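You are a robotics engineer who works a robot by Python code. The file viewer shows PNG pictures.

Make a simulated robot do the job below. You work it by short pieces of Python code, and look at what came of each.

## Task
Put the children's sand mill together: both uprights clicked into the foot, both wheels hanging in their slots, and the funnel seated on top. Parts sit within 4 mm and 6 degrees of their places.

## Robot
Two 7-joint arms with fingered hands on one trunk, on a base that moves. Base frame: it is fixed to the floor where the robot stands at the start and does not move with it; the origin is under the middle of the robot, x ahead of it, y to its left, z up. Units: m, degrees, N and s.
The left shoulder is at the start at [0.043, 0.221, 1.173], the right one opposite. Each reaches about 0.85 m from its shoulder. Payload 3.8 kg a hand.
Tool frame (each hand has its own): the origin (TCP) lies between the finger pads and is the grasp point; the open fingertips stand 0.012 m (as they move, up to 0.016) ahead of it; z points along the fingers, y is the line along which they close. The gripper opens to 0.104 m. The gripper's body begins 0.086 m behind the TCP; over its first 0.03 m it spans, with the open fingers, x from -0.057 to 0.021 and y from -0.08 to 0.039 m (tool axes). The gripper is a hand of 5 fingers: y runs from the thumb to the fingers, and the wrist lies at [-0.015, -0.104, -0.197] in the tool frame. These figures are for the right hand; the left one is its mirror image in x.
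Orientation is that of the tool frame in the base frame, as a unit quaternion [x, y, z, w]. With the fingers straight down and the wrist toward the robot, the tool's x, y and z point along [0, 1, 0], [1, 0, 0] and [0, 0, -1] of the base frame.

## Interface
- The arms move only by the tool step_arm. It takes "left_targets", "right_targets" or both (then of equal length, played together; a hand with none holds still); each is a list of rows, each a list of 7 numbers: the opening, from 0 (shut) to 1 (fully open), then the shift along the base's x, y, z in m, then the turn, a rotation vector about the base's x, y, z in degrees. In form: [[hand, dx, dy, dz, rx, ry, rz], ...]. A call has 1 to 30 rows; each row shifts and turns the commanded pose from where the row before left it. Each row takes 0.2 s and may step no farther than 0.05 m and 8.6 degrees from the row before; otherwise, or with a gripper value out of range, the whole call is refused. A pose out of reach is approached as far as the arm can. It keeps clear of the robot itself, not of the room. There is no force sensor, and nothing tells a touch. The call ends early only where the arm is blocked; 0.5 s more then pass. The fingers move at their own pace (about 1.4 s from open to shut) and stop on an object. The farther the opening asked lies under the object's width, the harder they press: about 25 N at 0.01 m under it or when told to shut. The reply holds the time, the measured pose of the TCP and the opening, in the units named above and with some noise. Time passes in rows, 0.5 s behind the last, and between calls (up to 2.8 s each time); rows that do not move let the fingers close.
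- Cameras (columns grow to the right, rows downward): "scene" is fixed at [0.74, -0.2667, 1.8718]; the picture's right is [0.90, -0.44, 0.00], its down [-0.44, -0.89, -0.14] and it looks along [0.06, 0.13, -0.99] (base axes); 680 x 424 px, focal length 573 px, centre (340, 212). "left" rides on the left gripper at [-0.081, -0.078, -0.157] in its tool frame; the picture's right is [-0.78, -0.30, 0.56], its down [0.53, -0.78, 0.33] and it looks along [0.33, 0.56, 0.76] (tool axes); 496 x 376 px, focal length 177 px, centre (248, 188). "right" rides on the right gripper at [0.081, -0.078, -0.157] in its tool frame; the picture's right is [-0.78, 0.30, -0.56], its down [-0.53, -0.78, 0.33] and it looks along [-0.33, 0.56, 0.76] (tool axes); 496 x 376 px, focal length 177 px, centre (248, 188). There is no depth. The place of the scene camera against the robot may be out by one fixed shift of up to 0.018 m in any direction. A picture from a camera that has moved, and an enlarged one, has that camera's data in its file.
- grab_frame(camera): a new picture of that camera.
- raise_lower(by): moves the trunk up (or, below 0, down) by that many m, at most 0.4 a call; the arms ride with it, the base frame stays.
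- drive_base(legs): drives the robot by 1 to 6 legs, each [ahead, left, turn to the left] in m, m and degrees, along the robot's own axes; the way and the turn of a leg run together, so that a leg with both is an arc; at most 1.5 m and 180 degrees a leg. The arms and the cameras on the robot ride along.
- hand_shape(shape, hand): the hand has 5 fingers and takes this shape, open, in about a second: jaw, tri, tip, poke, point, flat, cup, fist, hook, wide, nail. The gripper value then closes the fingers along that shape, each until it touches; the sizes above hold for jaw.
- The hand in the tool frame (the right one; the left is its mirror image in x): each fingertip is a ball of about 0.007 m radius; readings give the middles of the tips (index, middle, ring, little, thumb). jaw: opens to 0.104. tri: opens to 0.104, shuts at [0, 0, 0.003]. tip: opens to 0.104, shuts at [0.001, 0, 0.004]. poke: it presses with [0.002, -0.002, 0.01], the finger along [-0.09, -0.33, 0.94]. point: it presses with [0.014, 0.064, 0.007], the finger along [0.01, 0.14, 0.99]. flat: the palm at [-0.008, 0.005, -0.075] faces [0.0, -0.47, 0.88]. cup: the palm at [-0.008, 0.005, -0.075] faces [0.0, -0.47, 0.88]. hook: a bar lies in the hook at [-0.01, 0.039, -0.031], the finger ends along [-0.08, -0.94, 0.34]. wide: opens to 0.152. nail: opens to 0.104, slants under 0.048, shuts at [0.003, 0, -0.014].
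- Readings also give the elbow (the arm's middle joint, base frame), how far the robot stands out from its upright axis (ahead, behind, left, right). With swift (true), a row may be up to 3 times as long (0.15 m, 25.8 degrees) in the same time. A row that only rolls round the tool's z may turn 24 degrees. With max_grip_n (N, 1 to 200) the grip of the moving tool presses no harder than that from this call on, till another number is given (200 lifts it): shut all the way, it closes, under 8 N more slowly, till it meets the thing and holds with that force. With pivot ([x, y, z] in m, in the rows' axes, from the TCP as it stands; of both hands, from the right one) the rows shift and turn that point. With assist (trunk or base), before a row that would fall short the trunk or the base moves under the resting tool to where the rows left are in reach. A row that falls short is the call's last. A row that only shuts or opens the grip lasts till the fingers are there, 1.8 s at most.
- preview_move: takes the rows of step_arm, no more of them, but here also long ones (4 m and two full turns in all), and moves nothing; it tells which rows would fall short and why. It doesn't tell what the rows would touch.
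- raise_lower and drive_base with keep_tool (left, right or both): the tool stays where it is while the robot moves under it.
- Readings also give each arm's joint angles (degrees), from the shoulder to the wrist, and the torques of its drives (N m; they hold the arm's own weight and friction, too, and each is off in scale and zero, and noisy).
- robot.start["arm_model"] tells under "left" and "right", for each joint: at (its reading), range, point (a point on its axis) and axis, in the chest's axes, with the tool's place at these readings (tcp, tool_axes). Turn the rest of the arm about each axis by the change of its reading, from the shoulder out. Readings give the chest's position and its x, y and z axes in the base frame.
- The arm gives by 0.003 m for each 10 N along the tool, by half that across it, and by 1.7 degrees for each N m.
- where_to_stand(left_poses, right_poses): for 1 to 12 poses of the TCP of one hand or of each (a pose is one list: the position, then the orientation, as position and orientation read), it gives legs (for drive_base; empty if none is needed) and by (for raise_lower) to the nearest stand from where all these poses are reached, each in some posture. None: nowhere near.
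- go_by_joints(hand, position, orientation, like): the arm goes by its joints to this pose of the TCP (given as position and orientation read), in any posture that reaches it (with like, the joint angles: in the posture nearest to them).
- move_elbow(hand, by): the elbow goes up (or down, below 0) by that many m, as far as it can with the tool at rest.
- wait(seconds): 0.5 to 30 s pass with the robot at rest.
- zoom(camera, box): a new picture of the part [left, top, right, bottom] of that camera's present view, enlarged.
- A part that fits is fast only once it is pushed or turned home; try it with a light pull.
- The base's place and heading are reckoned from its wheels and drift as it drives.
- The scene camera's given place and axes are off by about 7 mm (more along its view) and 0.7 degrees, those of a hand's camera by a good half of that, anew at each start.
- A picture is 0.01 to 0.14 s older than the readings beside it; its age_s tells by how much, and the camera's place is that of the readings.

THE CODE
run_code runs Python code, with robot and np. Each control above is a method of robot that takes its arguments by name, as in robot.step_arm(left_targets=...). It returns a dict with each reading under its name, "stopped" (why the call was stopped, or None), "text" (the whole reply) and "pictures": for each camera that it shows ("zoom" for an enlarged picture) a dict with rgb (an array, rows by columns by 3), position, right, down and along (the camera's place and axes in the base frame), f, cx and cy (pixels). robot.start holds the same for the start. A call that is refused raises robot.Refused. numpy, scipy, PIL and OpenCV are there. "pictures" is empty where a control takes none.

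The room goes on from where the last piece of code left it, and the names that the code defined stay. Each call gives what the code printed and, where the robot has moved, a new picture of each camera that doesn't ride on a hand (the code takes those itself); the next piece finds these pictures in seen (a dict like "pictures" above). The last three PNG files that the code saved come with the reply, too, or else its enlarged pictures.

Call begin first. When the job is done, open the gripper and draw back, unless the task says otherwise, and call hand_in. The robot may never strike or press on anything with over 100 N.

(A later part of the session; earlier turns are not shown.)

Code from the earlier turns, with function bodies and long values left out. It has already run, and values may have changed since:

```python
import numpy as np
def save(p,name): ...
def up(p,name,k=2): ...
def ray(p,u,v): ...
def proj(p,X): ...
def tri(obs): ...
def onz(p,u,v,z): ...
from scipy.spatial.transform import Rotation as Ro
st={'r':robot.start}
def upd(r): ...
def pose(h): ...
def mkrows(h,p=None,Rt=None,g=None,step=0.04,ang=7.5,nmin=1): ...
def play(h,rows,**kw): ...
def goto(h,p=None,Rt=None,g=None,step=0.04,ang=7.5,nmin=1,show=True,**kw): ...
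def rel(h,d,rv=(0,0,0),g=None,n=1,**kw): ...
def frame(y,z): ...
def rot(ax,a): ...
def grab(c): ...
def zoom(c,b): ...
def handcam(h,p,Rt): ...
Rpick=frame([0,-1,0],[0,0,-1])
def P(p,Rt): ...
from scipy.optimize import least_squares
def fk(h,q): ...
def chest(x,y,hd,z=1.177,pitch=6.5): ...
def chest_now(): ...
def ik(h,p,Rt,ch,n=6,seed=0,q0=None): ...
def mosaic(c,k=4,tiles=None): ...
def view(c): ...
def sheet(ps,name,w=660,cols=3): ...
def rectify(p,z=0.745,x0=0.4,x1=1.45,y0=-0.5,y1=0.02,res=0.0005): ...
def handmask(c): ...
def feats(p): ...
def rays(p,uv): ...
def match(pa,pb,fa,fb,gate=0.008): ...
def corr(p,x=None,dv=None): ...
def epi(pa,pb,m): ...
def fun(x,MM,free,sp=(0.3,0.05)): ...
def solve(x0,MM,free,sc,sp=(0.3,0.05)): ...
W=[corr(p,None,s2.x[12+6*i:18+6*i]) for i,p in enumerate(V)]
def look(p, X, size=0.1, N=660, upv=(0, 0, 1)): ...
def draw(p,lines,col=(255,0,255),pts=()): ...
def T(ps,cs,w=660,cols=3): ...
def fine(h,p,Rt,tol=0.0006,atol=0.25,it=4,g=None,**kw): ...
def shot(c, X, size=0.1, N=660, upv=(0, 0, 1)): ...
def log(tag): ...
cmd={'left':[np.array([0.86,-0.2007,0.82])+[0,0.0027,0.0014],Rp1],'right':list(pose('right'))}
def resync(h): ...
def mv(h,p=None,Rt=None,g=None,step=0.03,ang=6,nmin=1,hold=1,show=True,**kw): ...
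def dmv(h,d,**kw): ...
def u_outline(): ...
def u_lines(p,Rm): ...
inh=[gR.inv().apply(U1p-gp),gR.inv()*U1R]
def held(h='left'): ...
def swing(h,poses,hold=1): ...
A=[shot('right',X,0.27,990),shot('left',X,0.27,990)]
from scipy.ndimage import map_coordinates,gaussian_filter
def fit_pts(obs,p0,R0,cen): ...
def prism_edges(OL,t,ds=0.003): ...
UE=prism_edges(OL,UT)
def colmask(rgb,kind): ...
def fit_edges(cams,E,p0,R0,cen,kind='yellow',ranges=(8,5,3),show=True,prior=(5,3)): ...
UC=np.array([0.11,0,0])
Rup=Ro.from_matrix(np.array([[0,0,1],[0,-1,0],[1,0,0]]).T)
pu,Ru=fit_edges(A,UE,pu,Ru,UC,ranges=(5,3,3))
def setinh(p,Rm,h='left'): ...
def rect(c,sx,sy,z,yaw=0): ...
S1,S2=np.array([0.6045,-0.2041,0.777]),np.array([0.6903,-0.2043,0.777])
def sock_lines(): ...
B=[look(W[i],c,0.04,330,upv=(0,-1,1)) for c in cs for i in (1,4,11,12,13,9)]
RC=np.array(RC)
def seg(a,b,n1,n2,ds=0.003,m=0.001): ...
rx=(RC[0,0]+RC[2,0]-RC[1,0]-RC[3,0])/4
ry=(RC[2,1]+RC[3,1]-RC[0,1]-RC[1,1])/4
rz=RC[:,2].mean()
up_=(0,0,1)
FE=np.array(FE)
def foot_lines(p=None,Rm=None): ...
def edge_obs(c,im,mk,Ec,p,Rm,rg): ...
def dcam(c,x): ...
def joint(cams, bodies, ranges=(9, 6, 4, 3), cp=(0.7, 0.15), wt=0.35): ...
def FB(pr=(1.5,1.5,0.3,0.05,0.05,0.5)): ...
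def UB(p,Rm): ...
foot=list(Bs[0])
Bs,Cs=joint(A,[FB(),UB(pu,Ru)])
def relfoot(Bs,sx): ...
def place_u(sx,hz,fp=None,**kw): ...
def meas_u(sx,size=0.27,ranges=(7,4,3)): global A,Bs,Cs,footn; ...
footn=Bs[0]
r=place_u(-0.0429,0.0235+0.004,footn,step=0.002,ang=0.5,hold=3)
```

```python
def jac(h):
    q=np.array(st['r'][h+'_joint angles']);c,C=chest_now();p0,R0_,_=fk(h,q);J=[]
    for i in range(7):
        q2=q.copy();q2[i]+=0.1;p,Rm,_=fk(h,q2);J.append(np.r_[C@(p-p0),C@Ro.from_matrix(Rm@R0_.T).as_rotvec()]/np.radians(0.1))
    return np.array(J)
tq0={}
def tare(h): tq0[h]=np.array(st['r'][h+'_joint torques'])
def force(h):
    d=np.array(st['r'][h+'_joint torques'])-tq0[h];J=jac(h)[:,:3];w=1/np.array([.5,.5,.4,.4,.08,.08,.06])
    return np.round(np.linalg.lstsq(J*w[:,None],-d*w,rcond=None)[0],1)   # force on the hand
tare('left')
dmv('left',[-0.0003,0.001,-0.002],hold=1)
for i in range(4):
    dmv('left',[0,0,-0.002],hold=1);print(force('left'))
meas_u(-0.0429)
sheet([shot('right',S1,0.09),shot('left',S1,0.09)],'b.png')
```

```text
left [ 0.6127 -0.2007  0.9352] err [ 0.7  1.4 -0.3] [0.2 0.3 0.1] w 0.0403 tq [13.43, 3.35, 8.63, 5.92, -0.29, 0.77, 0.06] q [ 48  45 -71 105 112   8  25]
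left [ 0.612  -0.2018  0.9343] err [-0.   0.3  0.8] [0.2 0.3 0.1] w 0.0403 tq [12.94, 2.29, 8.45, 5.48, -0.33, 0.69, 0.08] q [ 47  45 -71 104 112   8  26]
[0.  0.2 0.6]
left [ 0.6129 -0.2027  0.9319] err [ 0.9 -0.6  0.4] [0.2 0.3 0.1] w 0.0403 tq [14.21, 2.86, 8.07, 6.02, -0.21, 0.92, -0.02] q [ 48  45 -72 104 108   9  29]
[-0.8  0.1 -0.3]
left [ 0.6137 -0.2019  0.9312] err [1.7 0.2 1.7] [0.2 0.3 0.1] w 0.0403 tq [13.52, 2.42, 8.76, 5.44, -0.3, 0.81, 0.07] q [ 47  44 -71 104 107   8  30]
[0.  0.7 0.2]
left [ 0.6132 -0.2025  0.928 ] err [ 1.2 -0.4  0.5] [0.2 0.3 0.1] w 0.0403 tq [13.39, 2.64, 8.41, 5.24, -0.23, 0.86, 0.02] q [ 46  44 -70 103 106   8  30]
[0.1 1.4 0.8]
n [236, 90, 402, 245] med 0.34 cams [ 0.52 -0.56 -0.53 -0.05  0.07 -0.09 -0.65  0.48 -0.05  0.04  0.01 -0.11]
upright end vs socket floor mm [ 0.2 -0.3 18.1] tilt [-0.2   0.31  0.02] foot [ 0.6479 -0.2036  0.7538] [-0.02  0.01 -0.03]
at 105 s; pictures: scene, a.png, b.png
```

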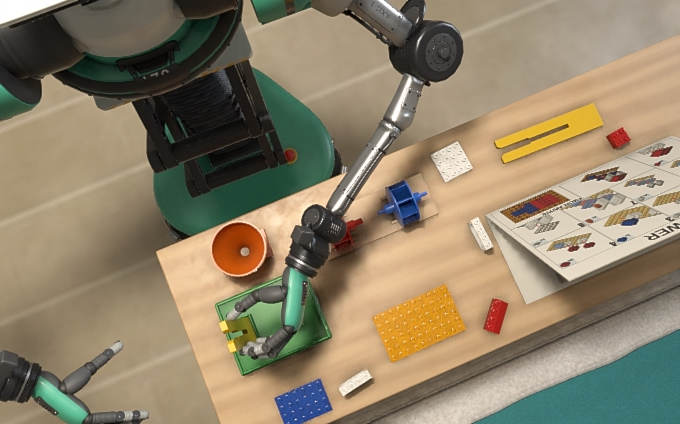

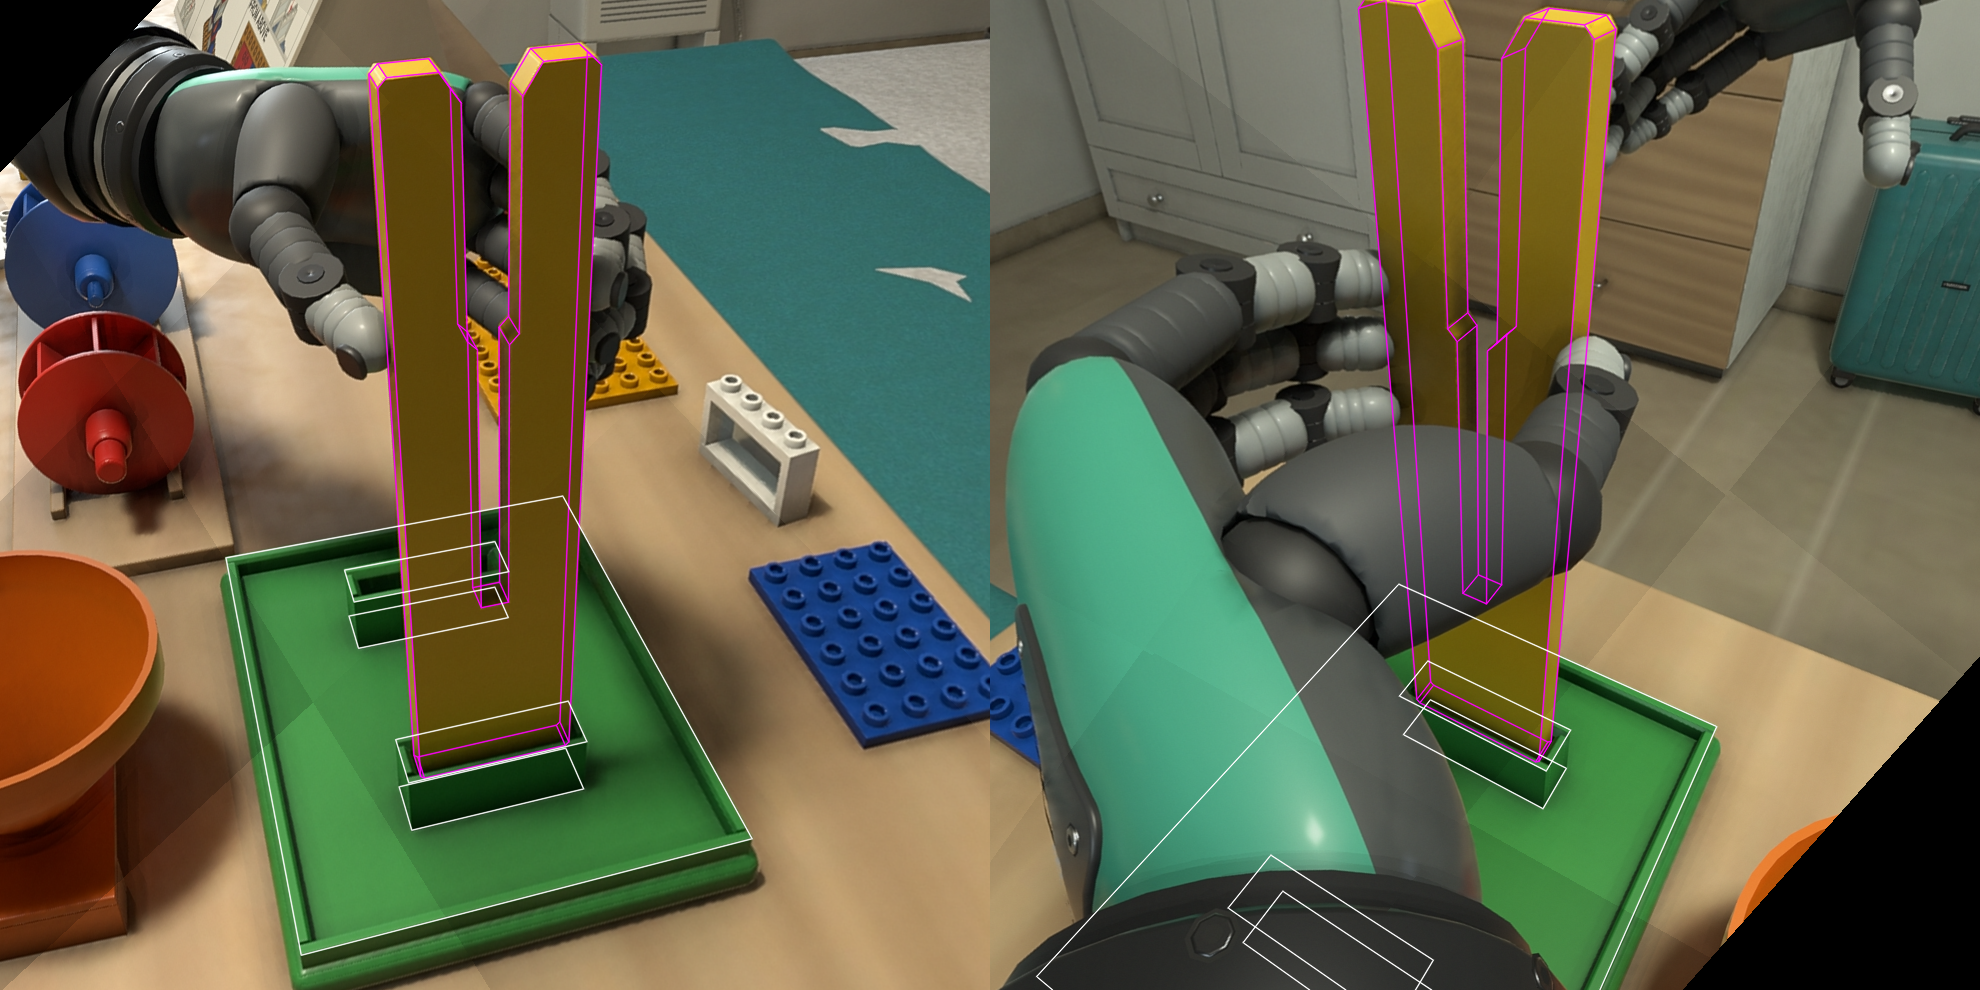

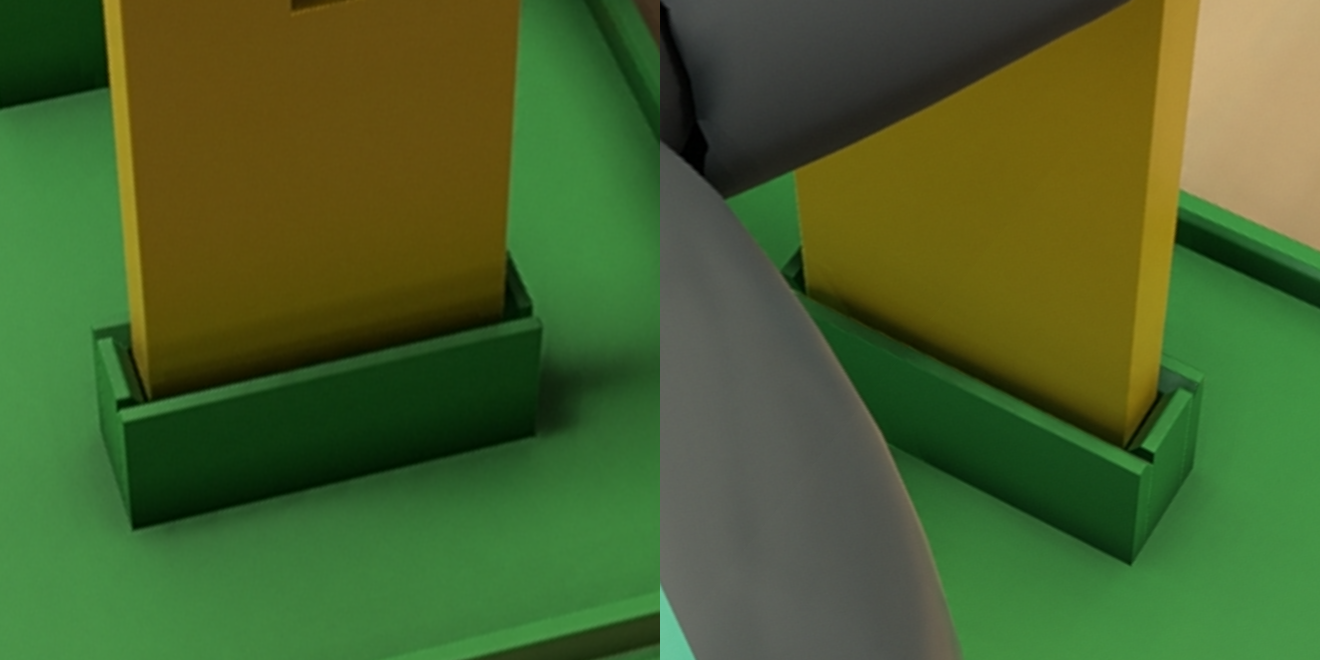

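```python
for i in range(11):
    r=dmv('left',[0,0,-0.002],hold=1,show=False);F_=force('left');print(np.round(cmd['left'][0][2],4),pose('left')[0],F_,r['left_gripper_width'],r['left_fingertips'][0],r['left_fingertips'][4])
    if F_[2]>14: break
meas_u(-0.0429,ranges=(14,8,4,3))
```

```text
0.9255 [ 0.6126 -0.2017  0.9275] [-0.5  0.2  0.3] 0.0403 [-0.0059, 0.0313, 0.0043] [-0.0006, -0.0274, 0.0024]
0.9235 [ 0.6125 -0.2011  0.9236] [-0.1  0.8  0.2] 0.0403 [-0.0059, 0.0313, 0.0043] [-0.0006, -0.0274, 0.0024]
0.9215 [ 0.6134 -0.2028  0.9218] [-0.1  0.9  0.2] 0.0403 [-0.0059, 0.0313, 0.0043] [-0.0006, -0.0274, 0.0024]
0.9195 [ 0.6112 -0.2028  0.9202] [-1.1 -0.1 -0.5] 0.0403 [-0.0059, 0.0313, 0.0043] [-0.0006, -0.0274, 0.0024]
0.9175 [ 0.6122 -0.2029  0.9172] [-0.7  0.2 -0.2] 0.0403 [-0.0059, 0.0313, 0.0043] [-0.0006, -0.0274, 0.0024]
0.9155 [ 0.6131 -0.2026  0.9152] [-0.9  0.  -0.7] 0.0403 [-0.0059, 0.0313, 0.0043] [-0.0005, -0.0285, 0.0028]
0.9135 [ 0.6128 -0.2003  0.9133] [-2.2  0.1 -0.4] 0.0403 [-0.0059, 0.0313, 0.0043] [-0.0005, -0.0285, 0.0028]
0.9115 [ 0.6118 -0.2011  0.9112] [-0.6  1.1 -0.6] 0.0403 [-0.0059, 0.0313, 0.0043] [-0.0005, -0.0285, 0.0028]
0.9095 [ 0.6127 -0.2017  0.9099] [-1.5 -1.4  0.7] 0.0404 [-0.0059, 0.0313, 0.0043] [-0.0005, -0.0285, 0.0028]
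0.9075 [ 0.6129 -0.2018  0.9094] [-3.2 -2.3  2.5] 0.0403 [-0.0059, 0.0313, 0.0043] [-0.0008, -0.0276, 0.0029]
0.9055 [ 0.6128 -0.2019  0.91  ] [-5.3 -5.   3.7] 0.0403 [-0.0059, 0.0313, 0.0043] [-0.0008, -0.0276, 0.0029]
n [236, 104, 399, 228] med 0.35 cams [ 0.19 -0.37 -0.58 -0.05  0.1  -0.09 -0.17  0.22 -0.22  0.05 -0.09 -0.02]
upright end vs socket floor mm [-0.2  0.1 -0.3] tilt [ 0.01  0.09 -0.  ] foot [ 0.6473 -0.2033  0.7539] [-0.02  0.02 -0.03]
at 112 s; pictures: scene, a.png
```

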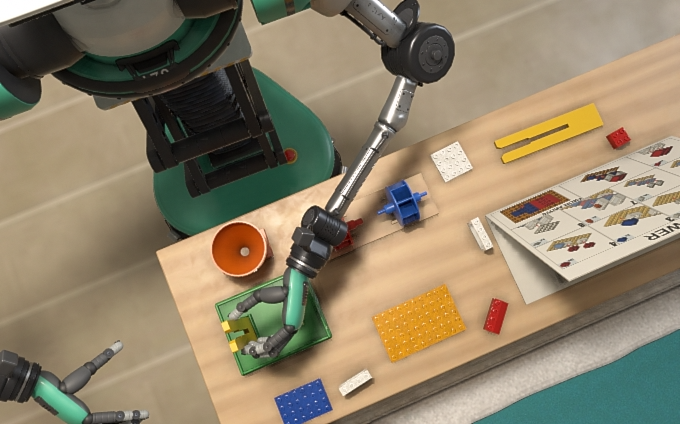

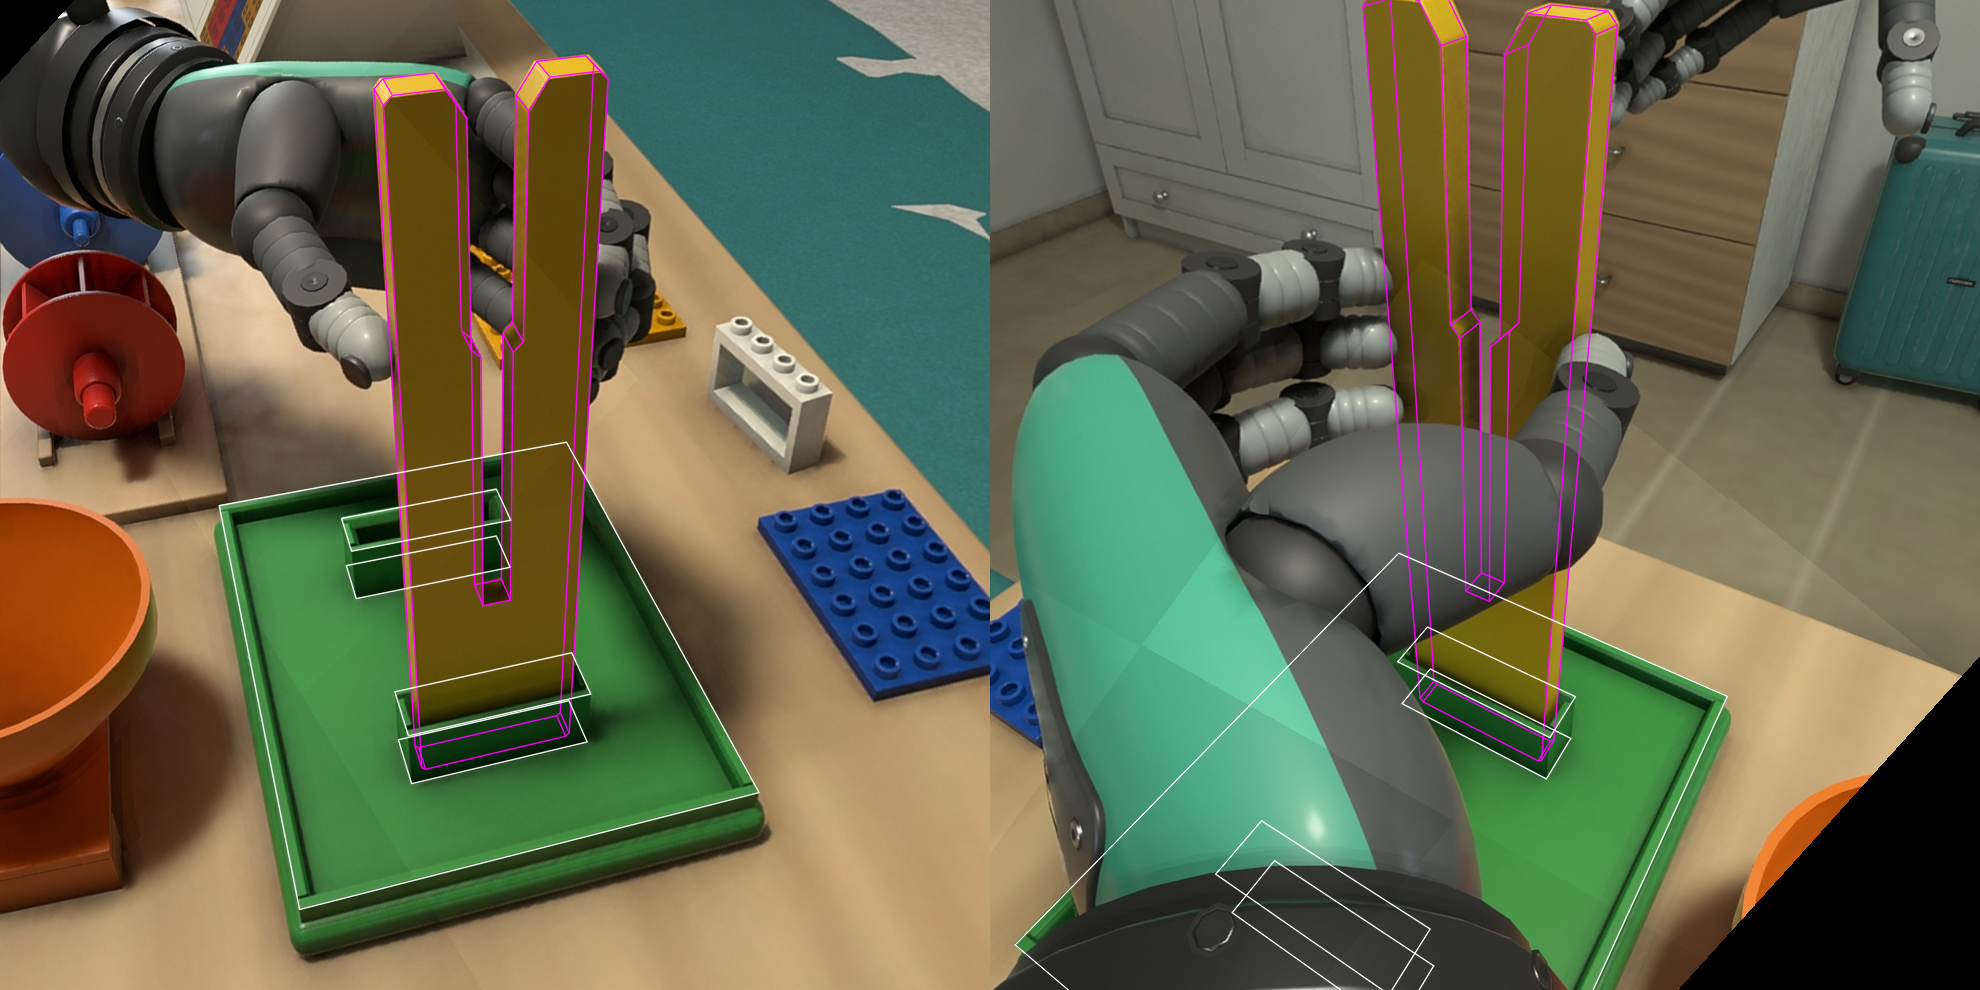

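```python
print(tq0['left'],st['r']['left_joint torques'])
for i in range(3):
    r=dmv('left',[0,0,-0.002],hold=1);F_=force('left');print(F_,r['left_fingertips'][0],r['left_fingertips'][4])
    if F_[2]>14: break
meas_u(-0.0429)
```

```text
[13.62  2.32  8.29  5.9  -0.23  0.74  0.06] [9.89, 4.43, 4.89, 4.51, -0.38, -0.04, -0.15]
left [ 0.6128 -0.2019  0.9095] err [0.8 0.2 6. ] [-0.1  0.6  0. ] w 0.0403 tq [9.3, 4.58, 3.98, 3.29, -0.43, -0.57, -0.24] q [ 43  42 -68 100  84   8  50]
[-3.2 -3.   7. ] [-0.0059, 0.0313, 0.0043] [-0.0024, -0.0283, 0.0031]
left [ 0.6118 -0.2034  0.9076] err [-0.2 -1.3  6.1] [-0.3  0.6  0. ] w 0.0404 tq [8.25, 5.25, 3.23, 2.05, -0.44, -1.04, -0.33] q [ 43  42 -69 100  83   8  50]
[-2.8 -1.9  9.9] [-0.0064, 0.0315, 0.0042] [-0.0024, -0.0283, 0.0031]
left [ 0.6119 -0.2034  0.9073] err [-0.1 -1.3  7.8] [-0.4  0.7  0.1] w 0.0404 tq [7.36, 5.21, 2.58, 1.34, -0.45, -1.44, -0.42] q [ 43  42 -69 100  83   9  51]
[-1.4 -0.7 12.2] [-0.0069, 0.0315, 0.0039] [-0.0024, -0.0283, 0.0031]
n [239, 105, 351, 190] med 0.28 cams [ 0.25  0.03 -0.25  0.03 -0.    0.   -0.25 -0.09 -0.34  0.01 -0.05  0.01]
upright end vs socket floor mm [-0.3  0.1 -4.6] tilt [-0.   -0.03  0.19] foot [ 0.6472 -0.2037  0.7539] [-0.02  0.01 -0.07]
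at 114 s; pictures: scene, a.png
```

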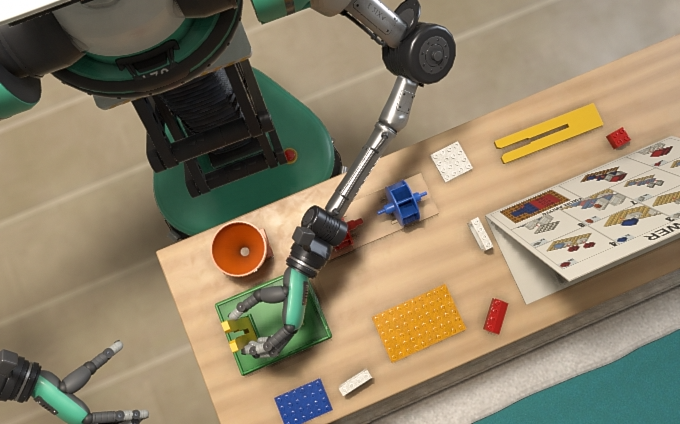

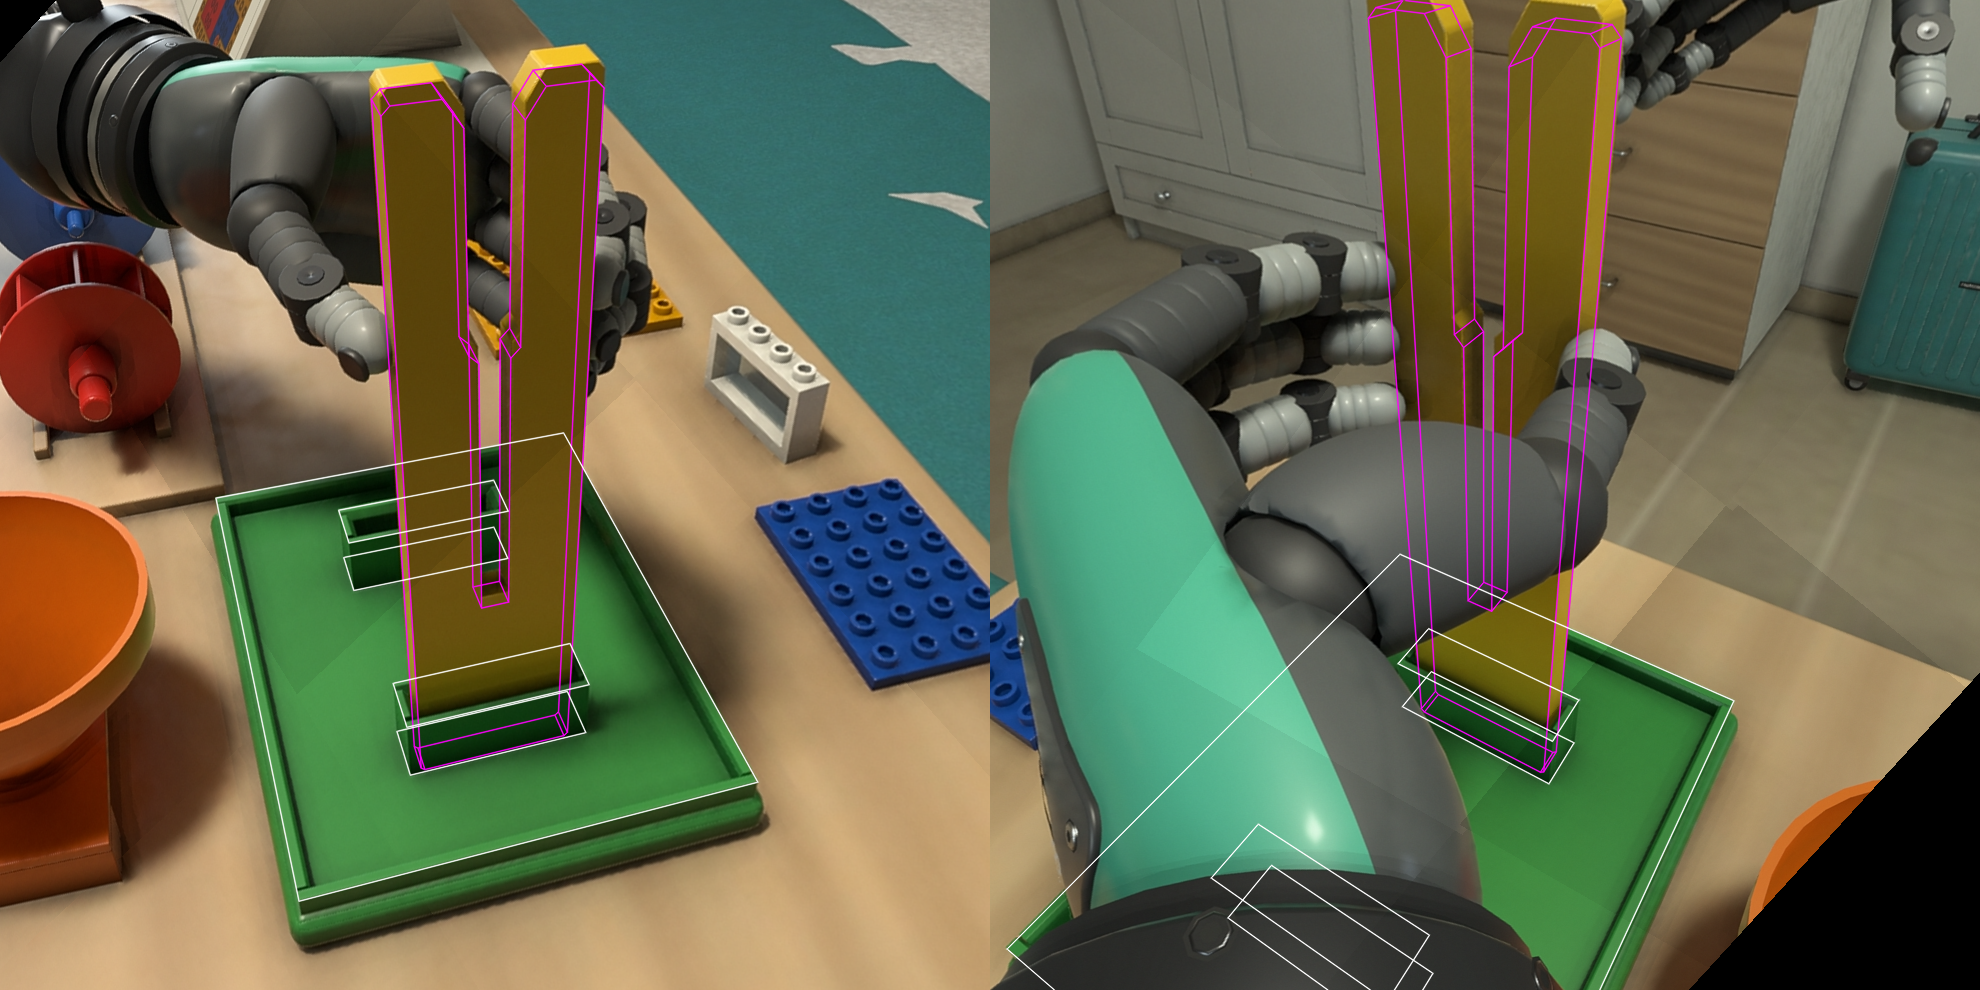

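```python
U1home=(foot[0]+foot[1].apply([-0.0429,0,0]),foot[1]*Rup)
def meas_home(sx,X=None,cams=('right','left'),ranges=(12,7,4,3),fpr=(1.5,1.5,2,1,1,0.5)):
    global A,Bs,Cs
    p,Rm=foot[0]+foot[1].apply([sx,0,0]),foot[1]*Rup;X=p+[0,0,0.10]
    A=[shot(c,X,0.29,990) for c in cams]
    Bs,Cs=joint(A,[FB(fpr),UB(p,Rm)],ranges=ranges)
    d,a=relfoot(Bs,sx)
    sheet([draw(draw(a,u_lines(*Bs[1])),foot_lines(*Bs[0]),(255,255,255)) for a in Cs],'a.png',990,2)
meas_home(-0.0429)
B=[shot('right',[0.58,-0.204,0.76],0.17)]
for i in range(7):
    r=dmv('left',[0,0,0.002],hold=1,show=False);print(np.round(cmd['left'][0][2],4),pose('left')[0],force('left'))
meas_home(-0.0429)
B+=[shot('right',[0.58,-0.204,0.76],0.17)]
sheet(B,'b.png')
```

```text
n [238, 110, 399, 238] med 0.28 cams [ 0.31  0.06 -0.02  0.01 -0.02 -0.01 -0.26 -0.09 -0.06 -0.01 -0.01  0.03]
upright end vs socket floor mm [-0.1  0.1 -0.5] tilt [-0.03 -0.15  0.28] foot [ 0.6472 -0.2038  0.7544] [-0.01  0.11 -0.1 ]
0.9015 [ 0.6118 -0.2035  0.9074] [-1.9 -1.1  9.8]
0.9035 [ 0.6118 -0.2034  0.9077] [-2.5 -1.8  7.4]
0.9055 [ 0.6121 -0.2014  0.9093] [-1.9 -1.4  5. ]
0.9075 [ 0.6119 -0.2014  0.9098] [-2.1 -1.5  2.8]
0.9095 [ 0.6114 -0.2016  0.9086] [-1.1  0.7  1.4]
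0.9115 [ 0.6126 -0.2024  0.9101] [-1.6  1.1 -2.7]
0.9135 [ 0.6131 -0.202   0.9128] [ 1.3  2.2 -3.8]
n [235, 104, 399, 230] med 0.31 cams [ 0.09  0.34  0.09  0.13  0.01  0.02 -0.13 -0.   -0.38 -0.01 -0.08  0.03]
upright end vs socket floor mm [-0.1  0.1 -0.6] tilt [-0.08 -0.16  0.27] foot [ 0.6475 -0.2054  0.7558] [-0.48  0.51  0.26]
at 118 s; pictures: scene, a.png, b.png
```

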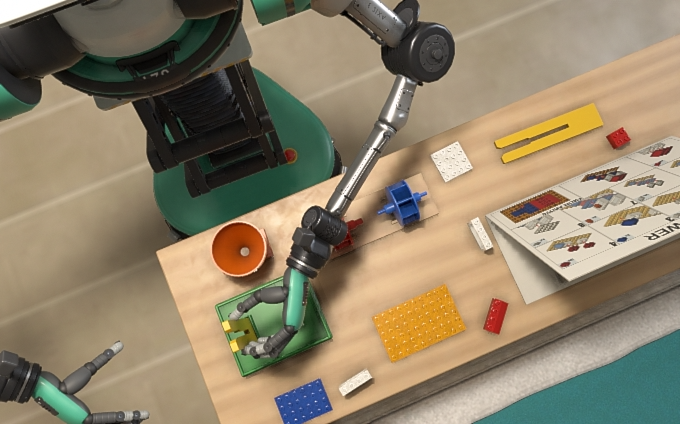

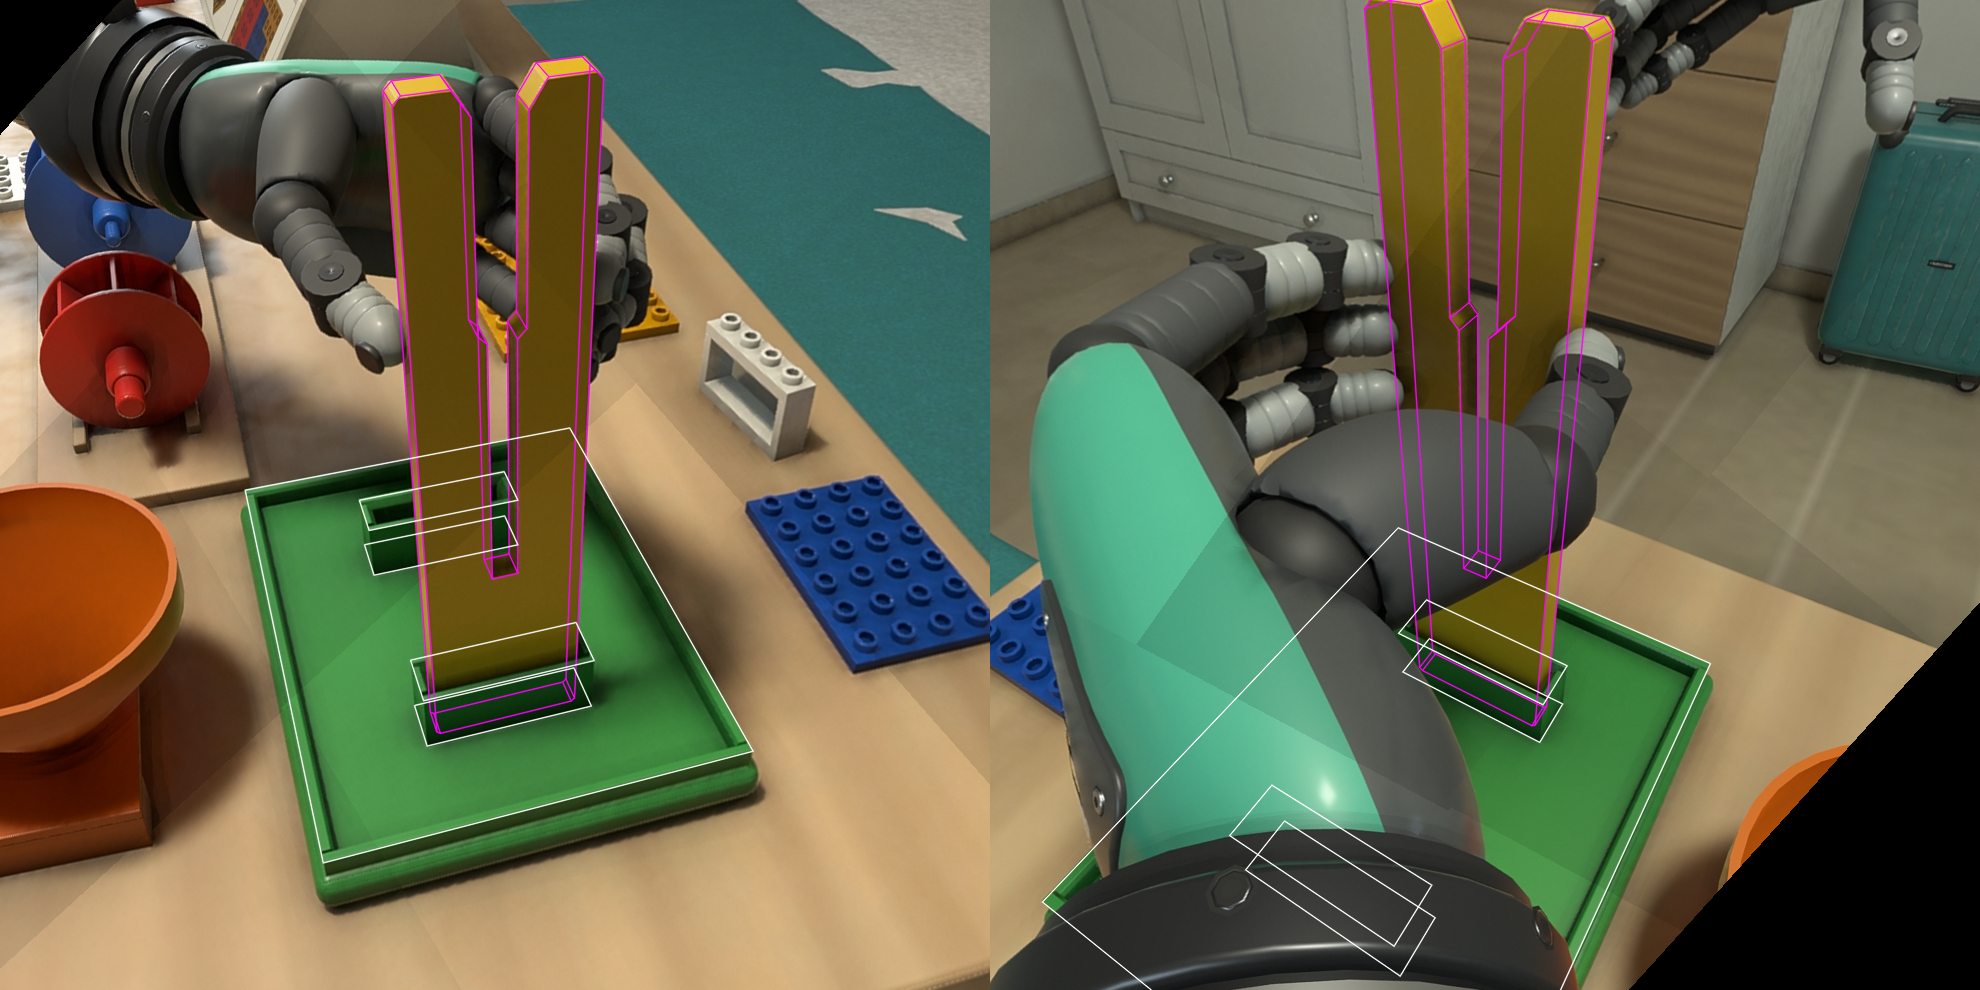

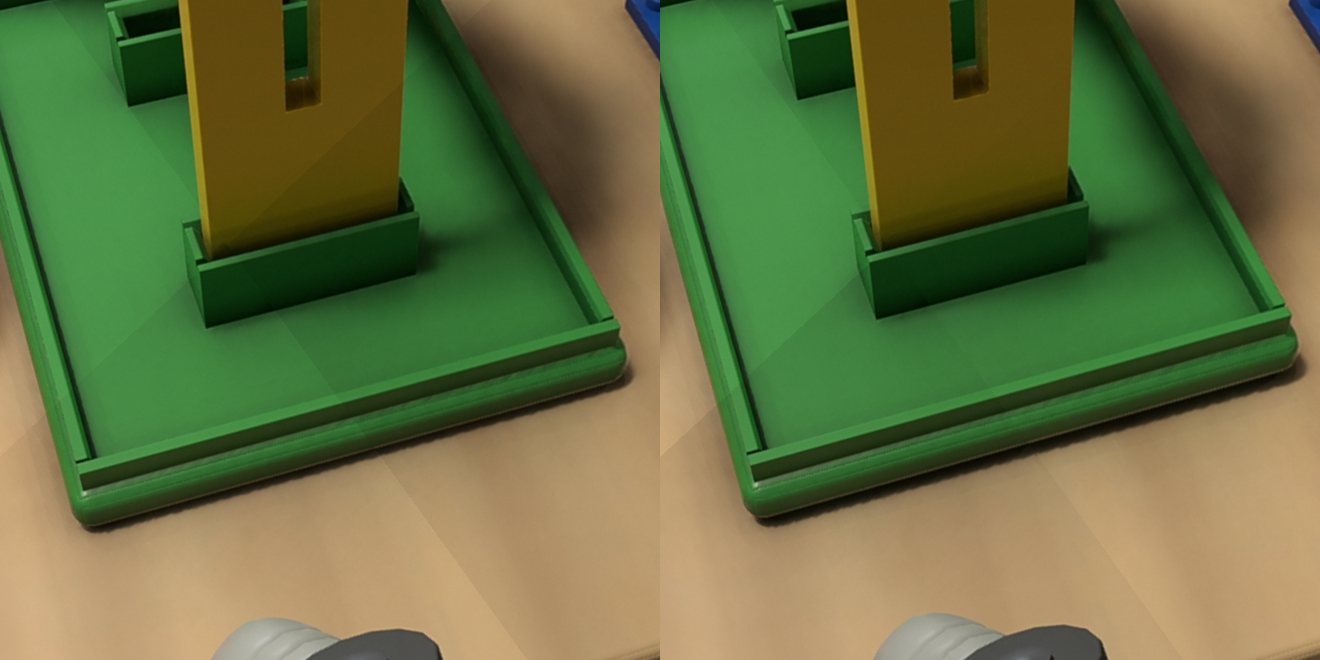

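```python
r=dmv('left',[0,0,-0.005],step=0.002,hold=2);print(force('left'))
for g in (0.4,0.55,0.75): r=mv('left',g=g,hold=1)
dmv('left',[0.06,0,0.01],step=0.015)
dmv('left',[0.08,0,0.06])
meas_home(-0.0429); foot=list(Bs[0])
```

```text
left [ 0.6109 -0.2032  0.9094] err [-1.1 -1.1  0.9] [0.3 0.3 0.2] w 0.0401 tq [11.09, 3.42, 6.56, 5.8, -0.2, 0.4, -0.16] q [ 42  42 -67 100  88   7  45]
[-3.6 -3.7  1.4]
left [ 0.6114 -0.2028  0.9094] err [-0.6 -0.7  0.9] [0.2 0.3 0.1] w 0.0465 tq [11.24, 3.28, 6.65, 5.79, -0.11, 0.42, -0.03] q [ 42  42 -67 100  88   7  45]
left [ 0.6112 -0.2019  0.909 ] err [-0.8  0.2  0.5] [0.1 0.3 0.2] w 0.0571 tq [13.29, 2.72, 7.77, 5.65, -0.18, 0.94, -0.03] q [ 42  42 -67 100  88   7  45]
left [ 0.6112 -0.2019  0.9091] err [-0.8  0.2  0.6] [0.1 0.3 0.2] w 0.0782 tq [12.95, 2.95, 7.84, 5.62, -0.2, 0.98, 0.01] q [ 42  42 -67 100  88   7  45]
left [ 0.673  -0.2022  0.9173] err [ 1.  -0.1 -1.2] [0.1 0.3 0.2] w 0.0782 tq [13.42, 3.65, 8.38, 4.23, -0.28, 1.31, 0.03] q [ 52  54 -80 104  71  14  71]
left [ 0.7527 -0.2022  0.977 ] err [ 0.7 -0.1 -1.5] [0.  0.3 0.2] w 0.0782 tq [12.5, 4.14, 8.04, 2.78, -0.11, 1.26, 0.03] q [ 68  70 -90 111  55  18  98]
n [244, 212, 397, 283] med 0.2 cams [ 0.24  0.06  0.3   0.1  -0.1   0.01 -0.17  0.15 -0.48 -0.04 -0.09 -0.02]
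upright end vs socket floor mm [-0.2  0.1 -0.5] tilt [ 0.05  0.02 -0.01] foot [ 0.647  -0.2048  0.755 ] [ 0.04  0.04 -0.04]
at 126 s; pictures: scene, a.png
```

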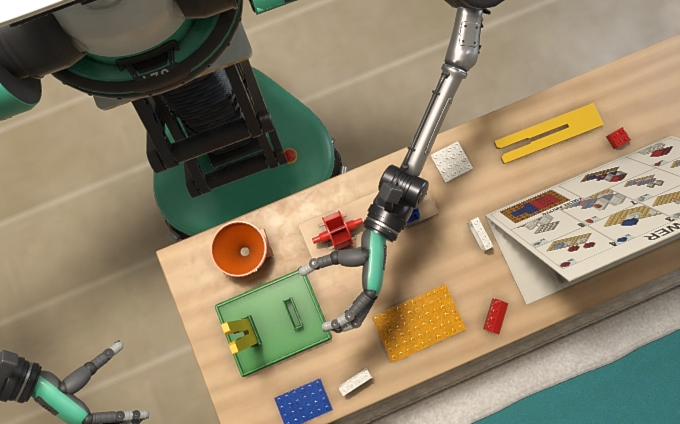

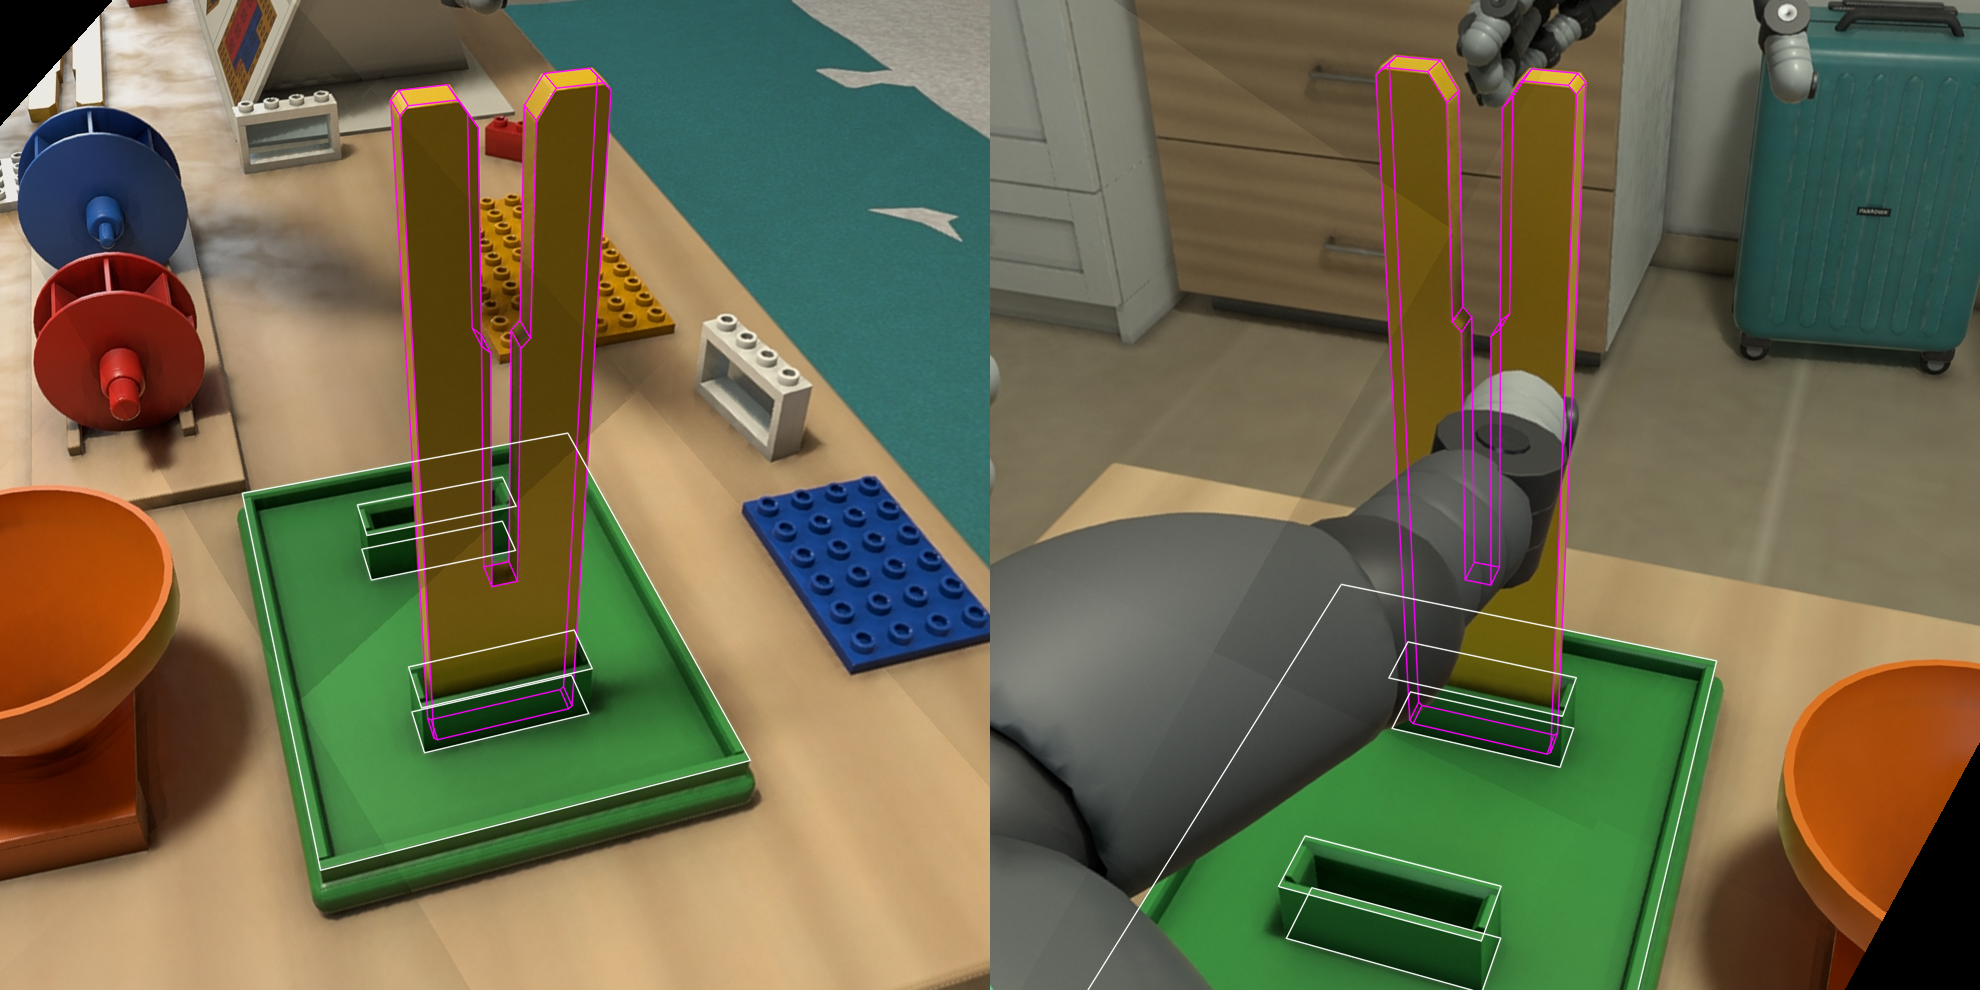

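```python
foot[0]=np.r_[foot[0][:2],0.754]; foot[1]=rot('z',foot[1].as_rotvec(degrees=True)[2])
mv('left',[0.92,-0.1,1.0],Rpick,g=0.62)
mv('left',[1.26,-0.07,0.93],Rpick)
B=[shot('left',[1.31,-0.085,0.745],0.28,990,upv=(0,-1,1))]
mv('left',[1.36,-0.07,0.87],Rpick)
B+=[shot('left',[1.31,-0.085,0.745],0.28,990,upv=(0,-1,1))]
B+=[look(W[i],[1.31,-0.085,0.745],0.28,990,upv=(0,-1,1)) for i in (0,8)]
U2p,U2R=np.array([1.4176,-0.0847,0.7445]),rot('z',178.5)
sheet([draw(b,u_lines(U2p,U2R)) for b in B],'b.png',900,2)
```

```text
!! short/stop; resync
time_s: 127.3
left_position: [0.8002, -0.1735, 0.9829]
left_orientation: [0.868, -0.004, -0.496, 0.02]
left_gripper_width: 0.0657
left_shape: jaw
left_fingertips: [[-0.0066, 0.0387, 0.004], [0.0109, 0.0401, 0.0048], [0.027, 0.0399, -0.0003], [0.0426, 0.0413, -0.0121], [0.0006, -0.0407, 0.0021]]
left
left [ 0.8002 -0.1735  0.9829] err [-119.8  -73.5  -17.1] [-2.4 59.5 -0.5] w 0.0657 tq [11.05, -4.02, 8.2, 1.15, -0.08, 0.45, 0.03] q [ 132   78 -148  123   13    2  138]
!! short/stop; resync
time_s: 127.8
left_position: [0.8024, -0.1726, 0.9822]
left_orientation: [0.867, -0.004, -0.497, 0.019]
left_gripper_width: 0.0657
left_shape: jaw
left_fingertips: [[-0.0066, 0.0387, 0.004], [0.0109, 0.0401, 0.0048], [0.027, 0.0399, -0.0003], [0.0426, 0.0413, -0.0121], [0.0006, -0.0407, 0.0021]]
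lef
left [ 0.8024 -0.1726  0.9822] err [-457.6 -102.6   52.2] [-2.3 59.6 -0.5] w 0.0657 tq [10.75, -3.27, 8.53, 1.51, -0.04, 0.34, 0.05] q [ 132   78 -148  123   10    2  141]
!! short/stop; resync
time_s: 128.7
left_position: [0.8106, -0.1714, 0.9787]
left_orientation: [0.872, -0.007, -0.489, 0.018]
left_gripper_width: 0.0657
left_shape: jaw
left_fingertips: [[-0.0066, 0.0387, 0.004], [0.0109, 0.0401, 0.0048], [0.027, 0.0399, -0.0003], [0.0426, 0.0413, -0.0121], [0.0006, -0.0407, 0.0021]]
lef
left [ 0.8106 -0.1714  0.9787] err [-549.4 -101.4  108.7] [-2.2 58.6 -0.8] w 0.0657 tq [9.84, -4.18, 8.4, 1.23, -0.04, -0.31, 0.06] q [ 132   80 -148  123  -22    4  171]
at 129 s; pictures: scene, b.png
```

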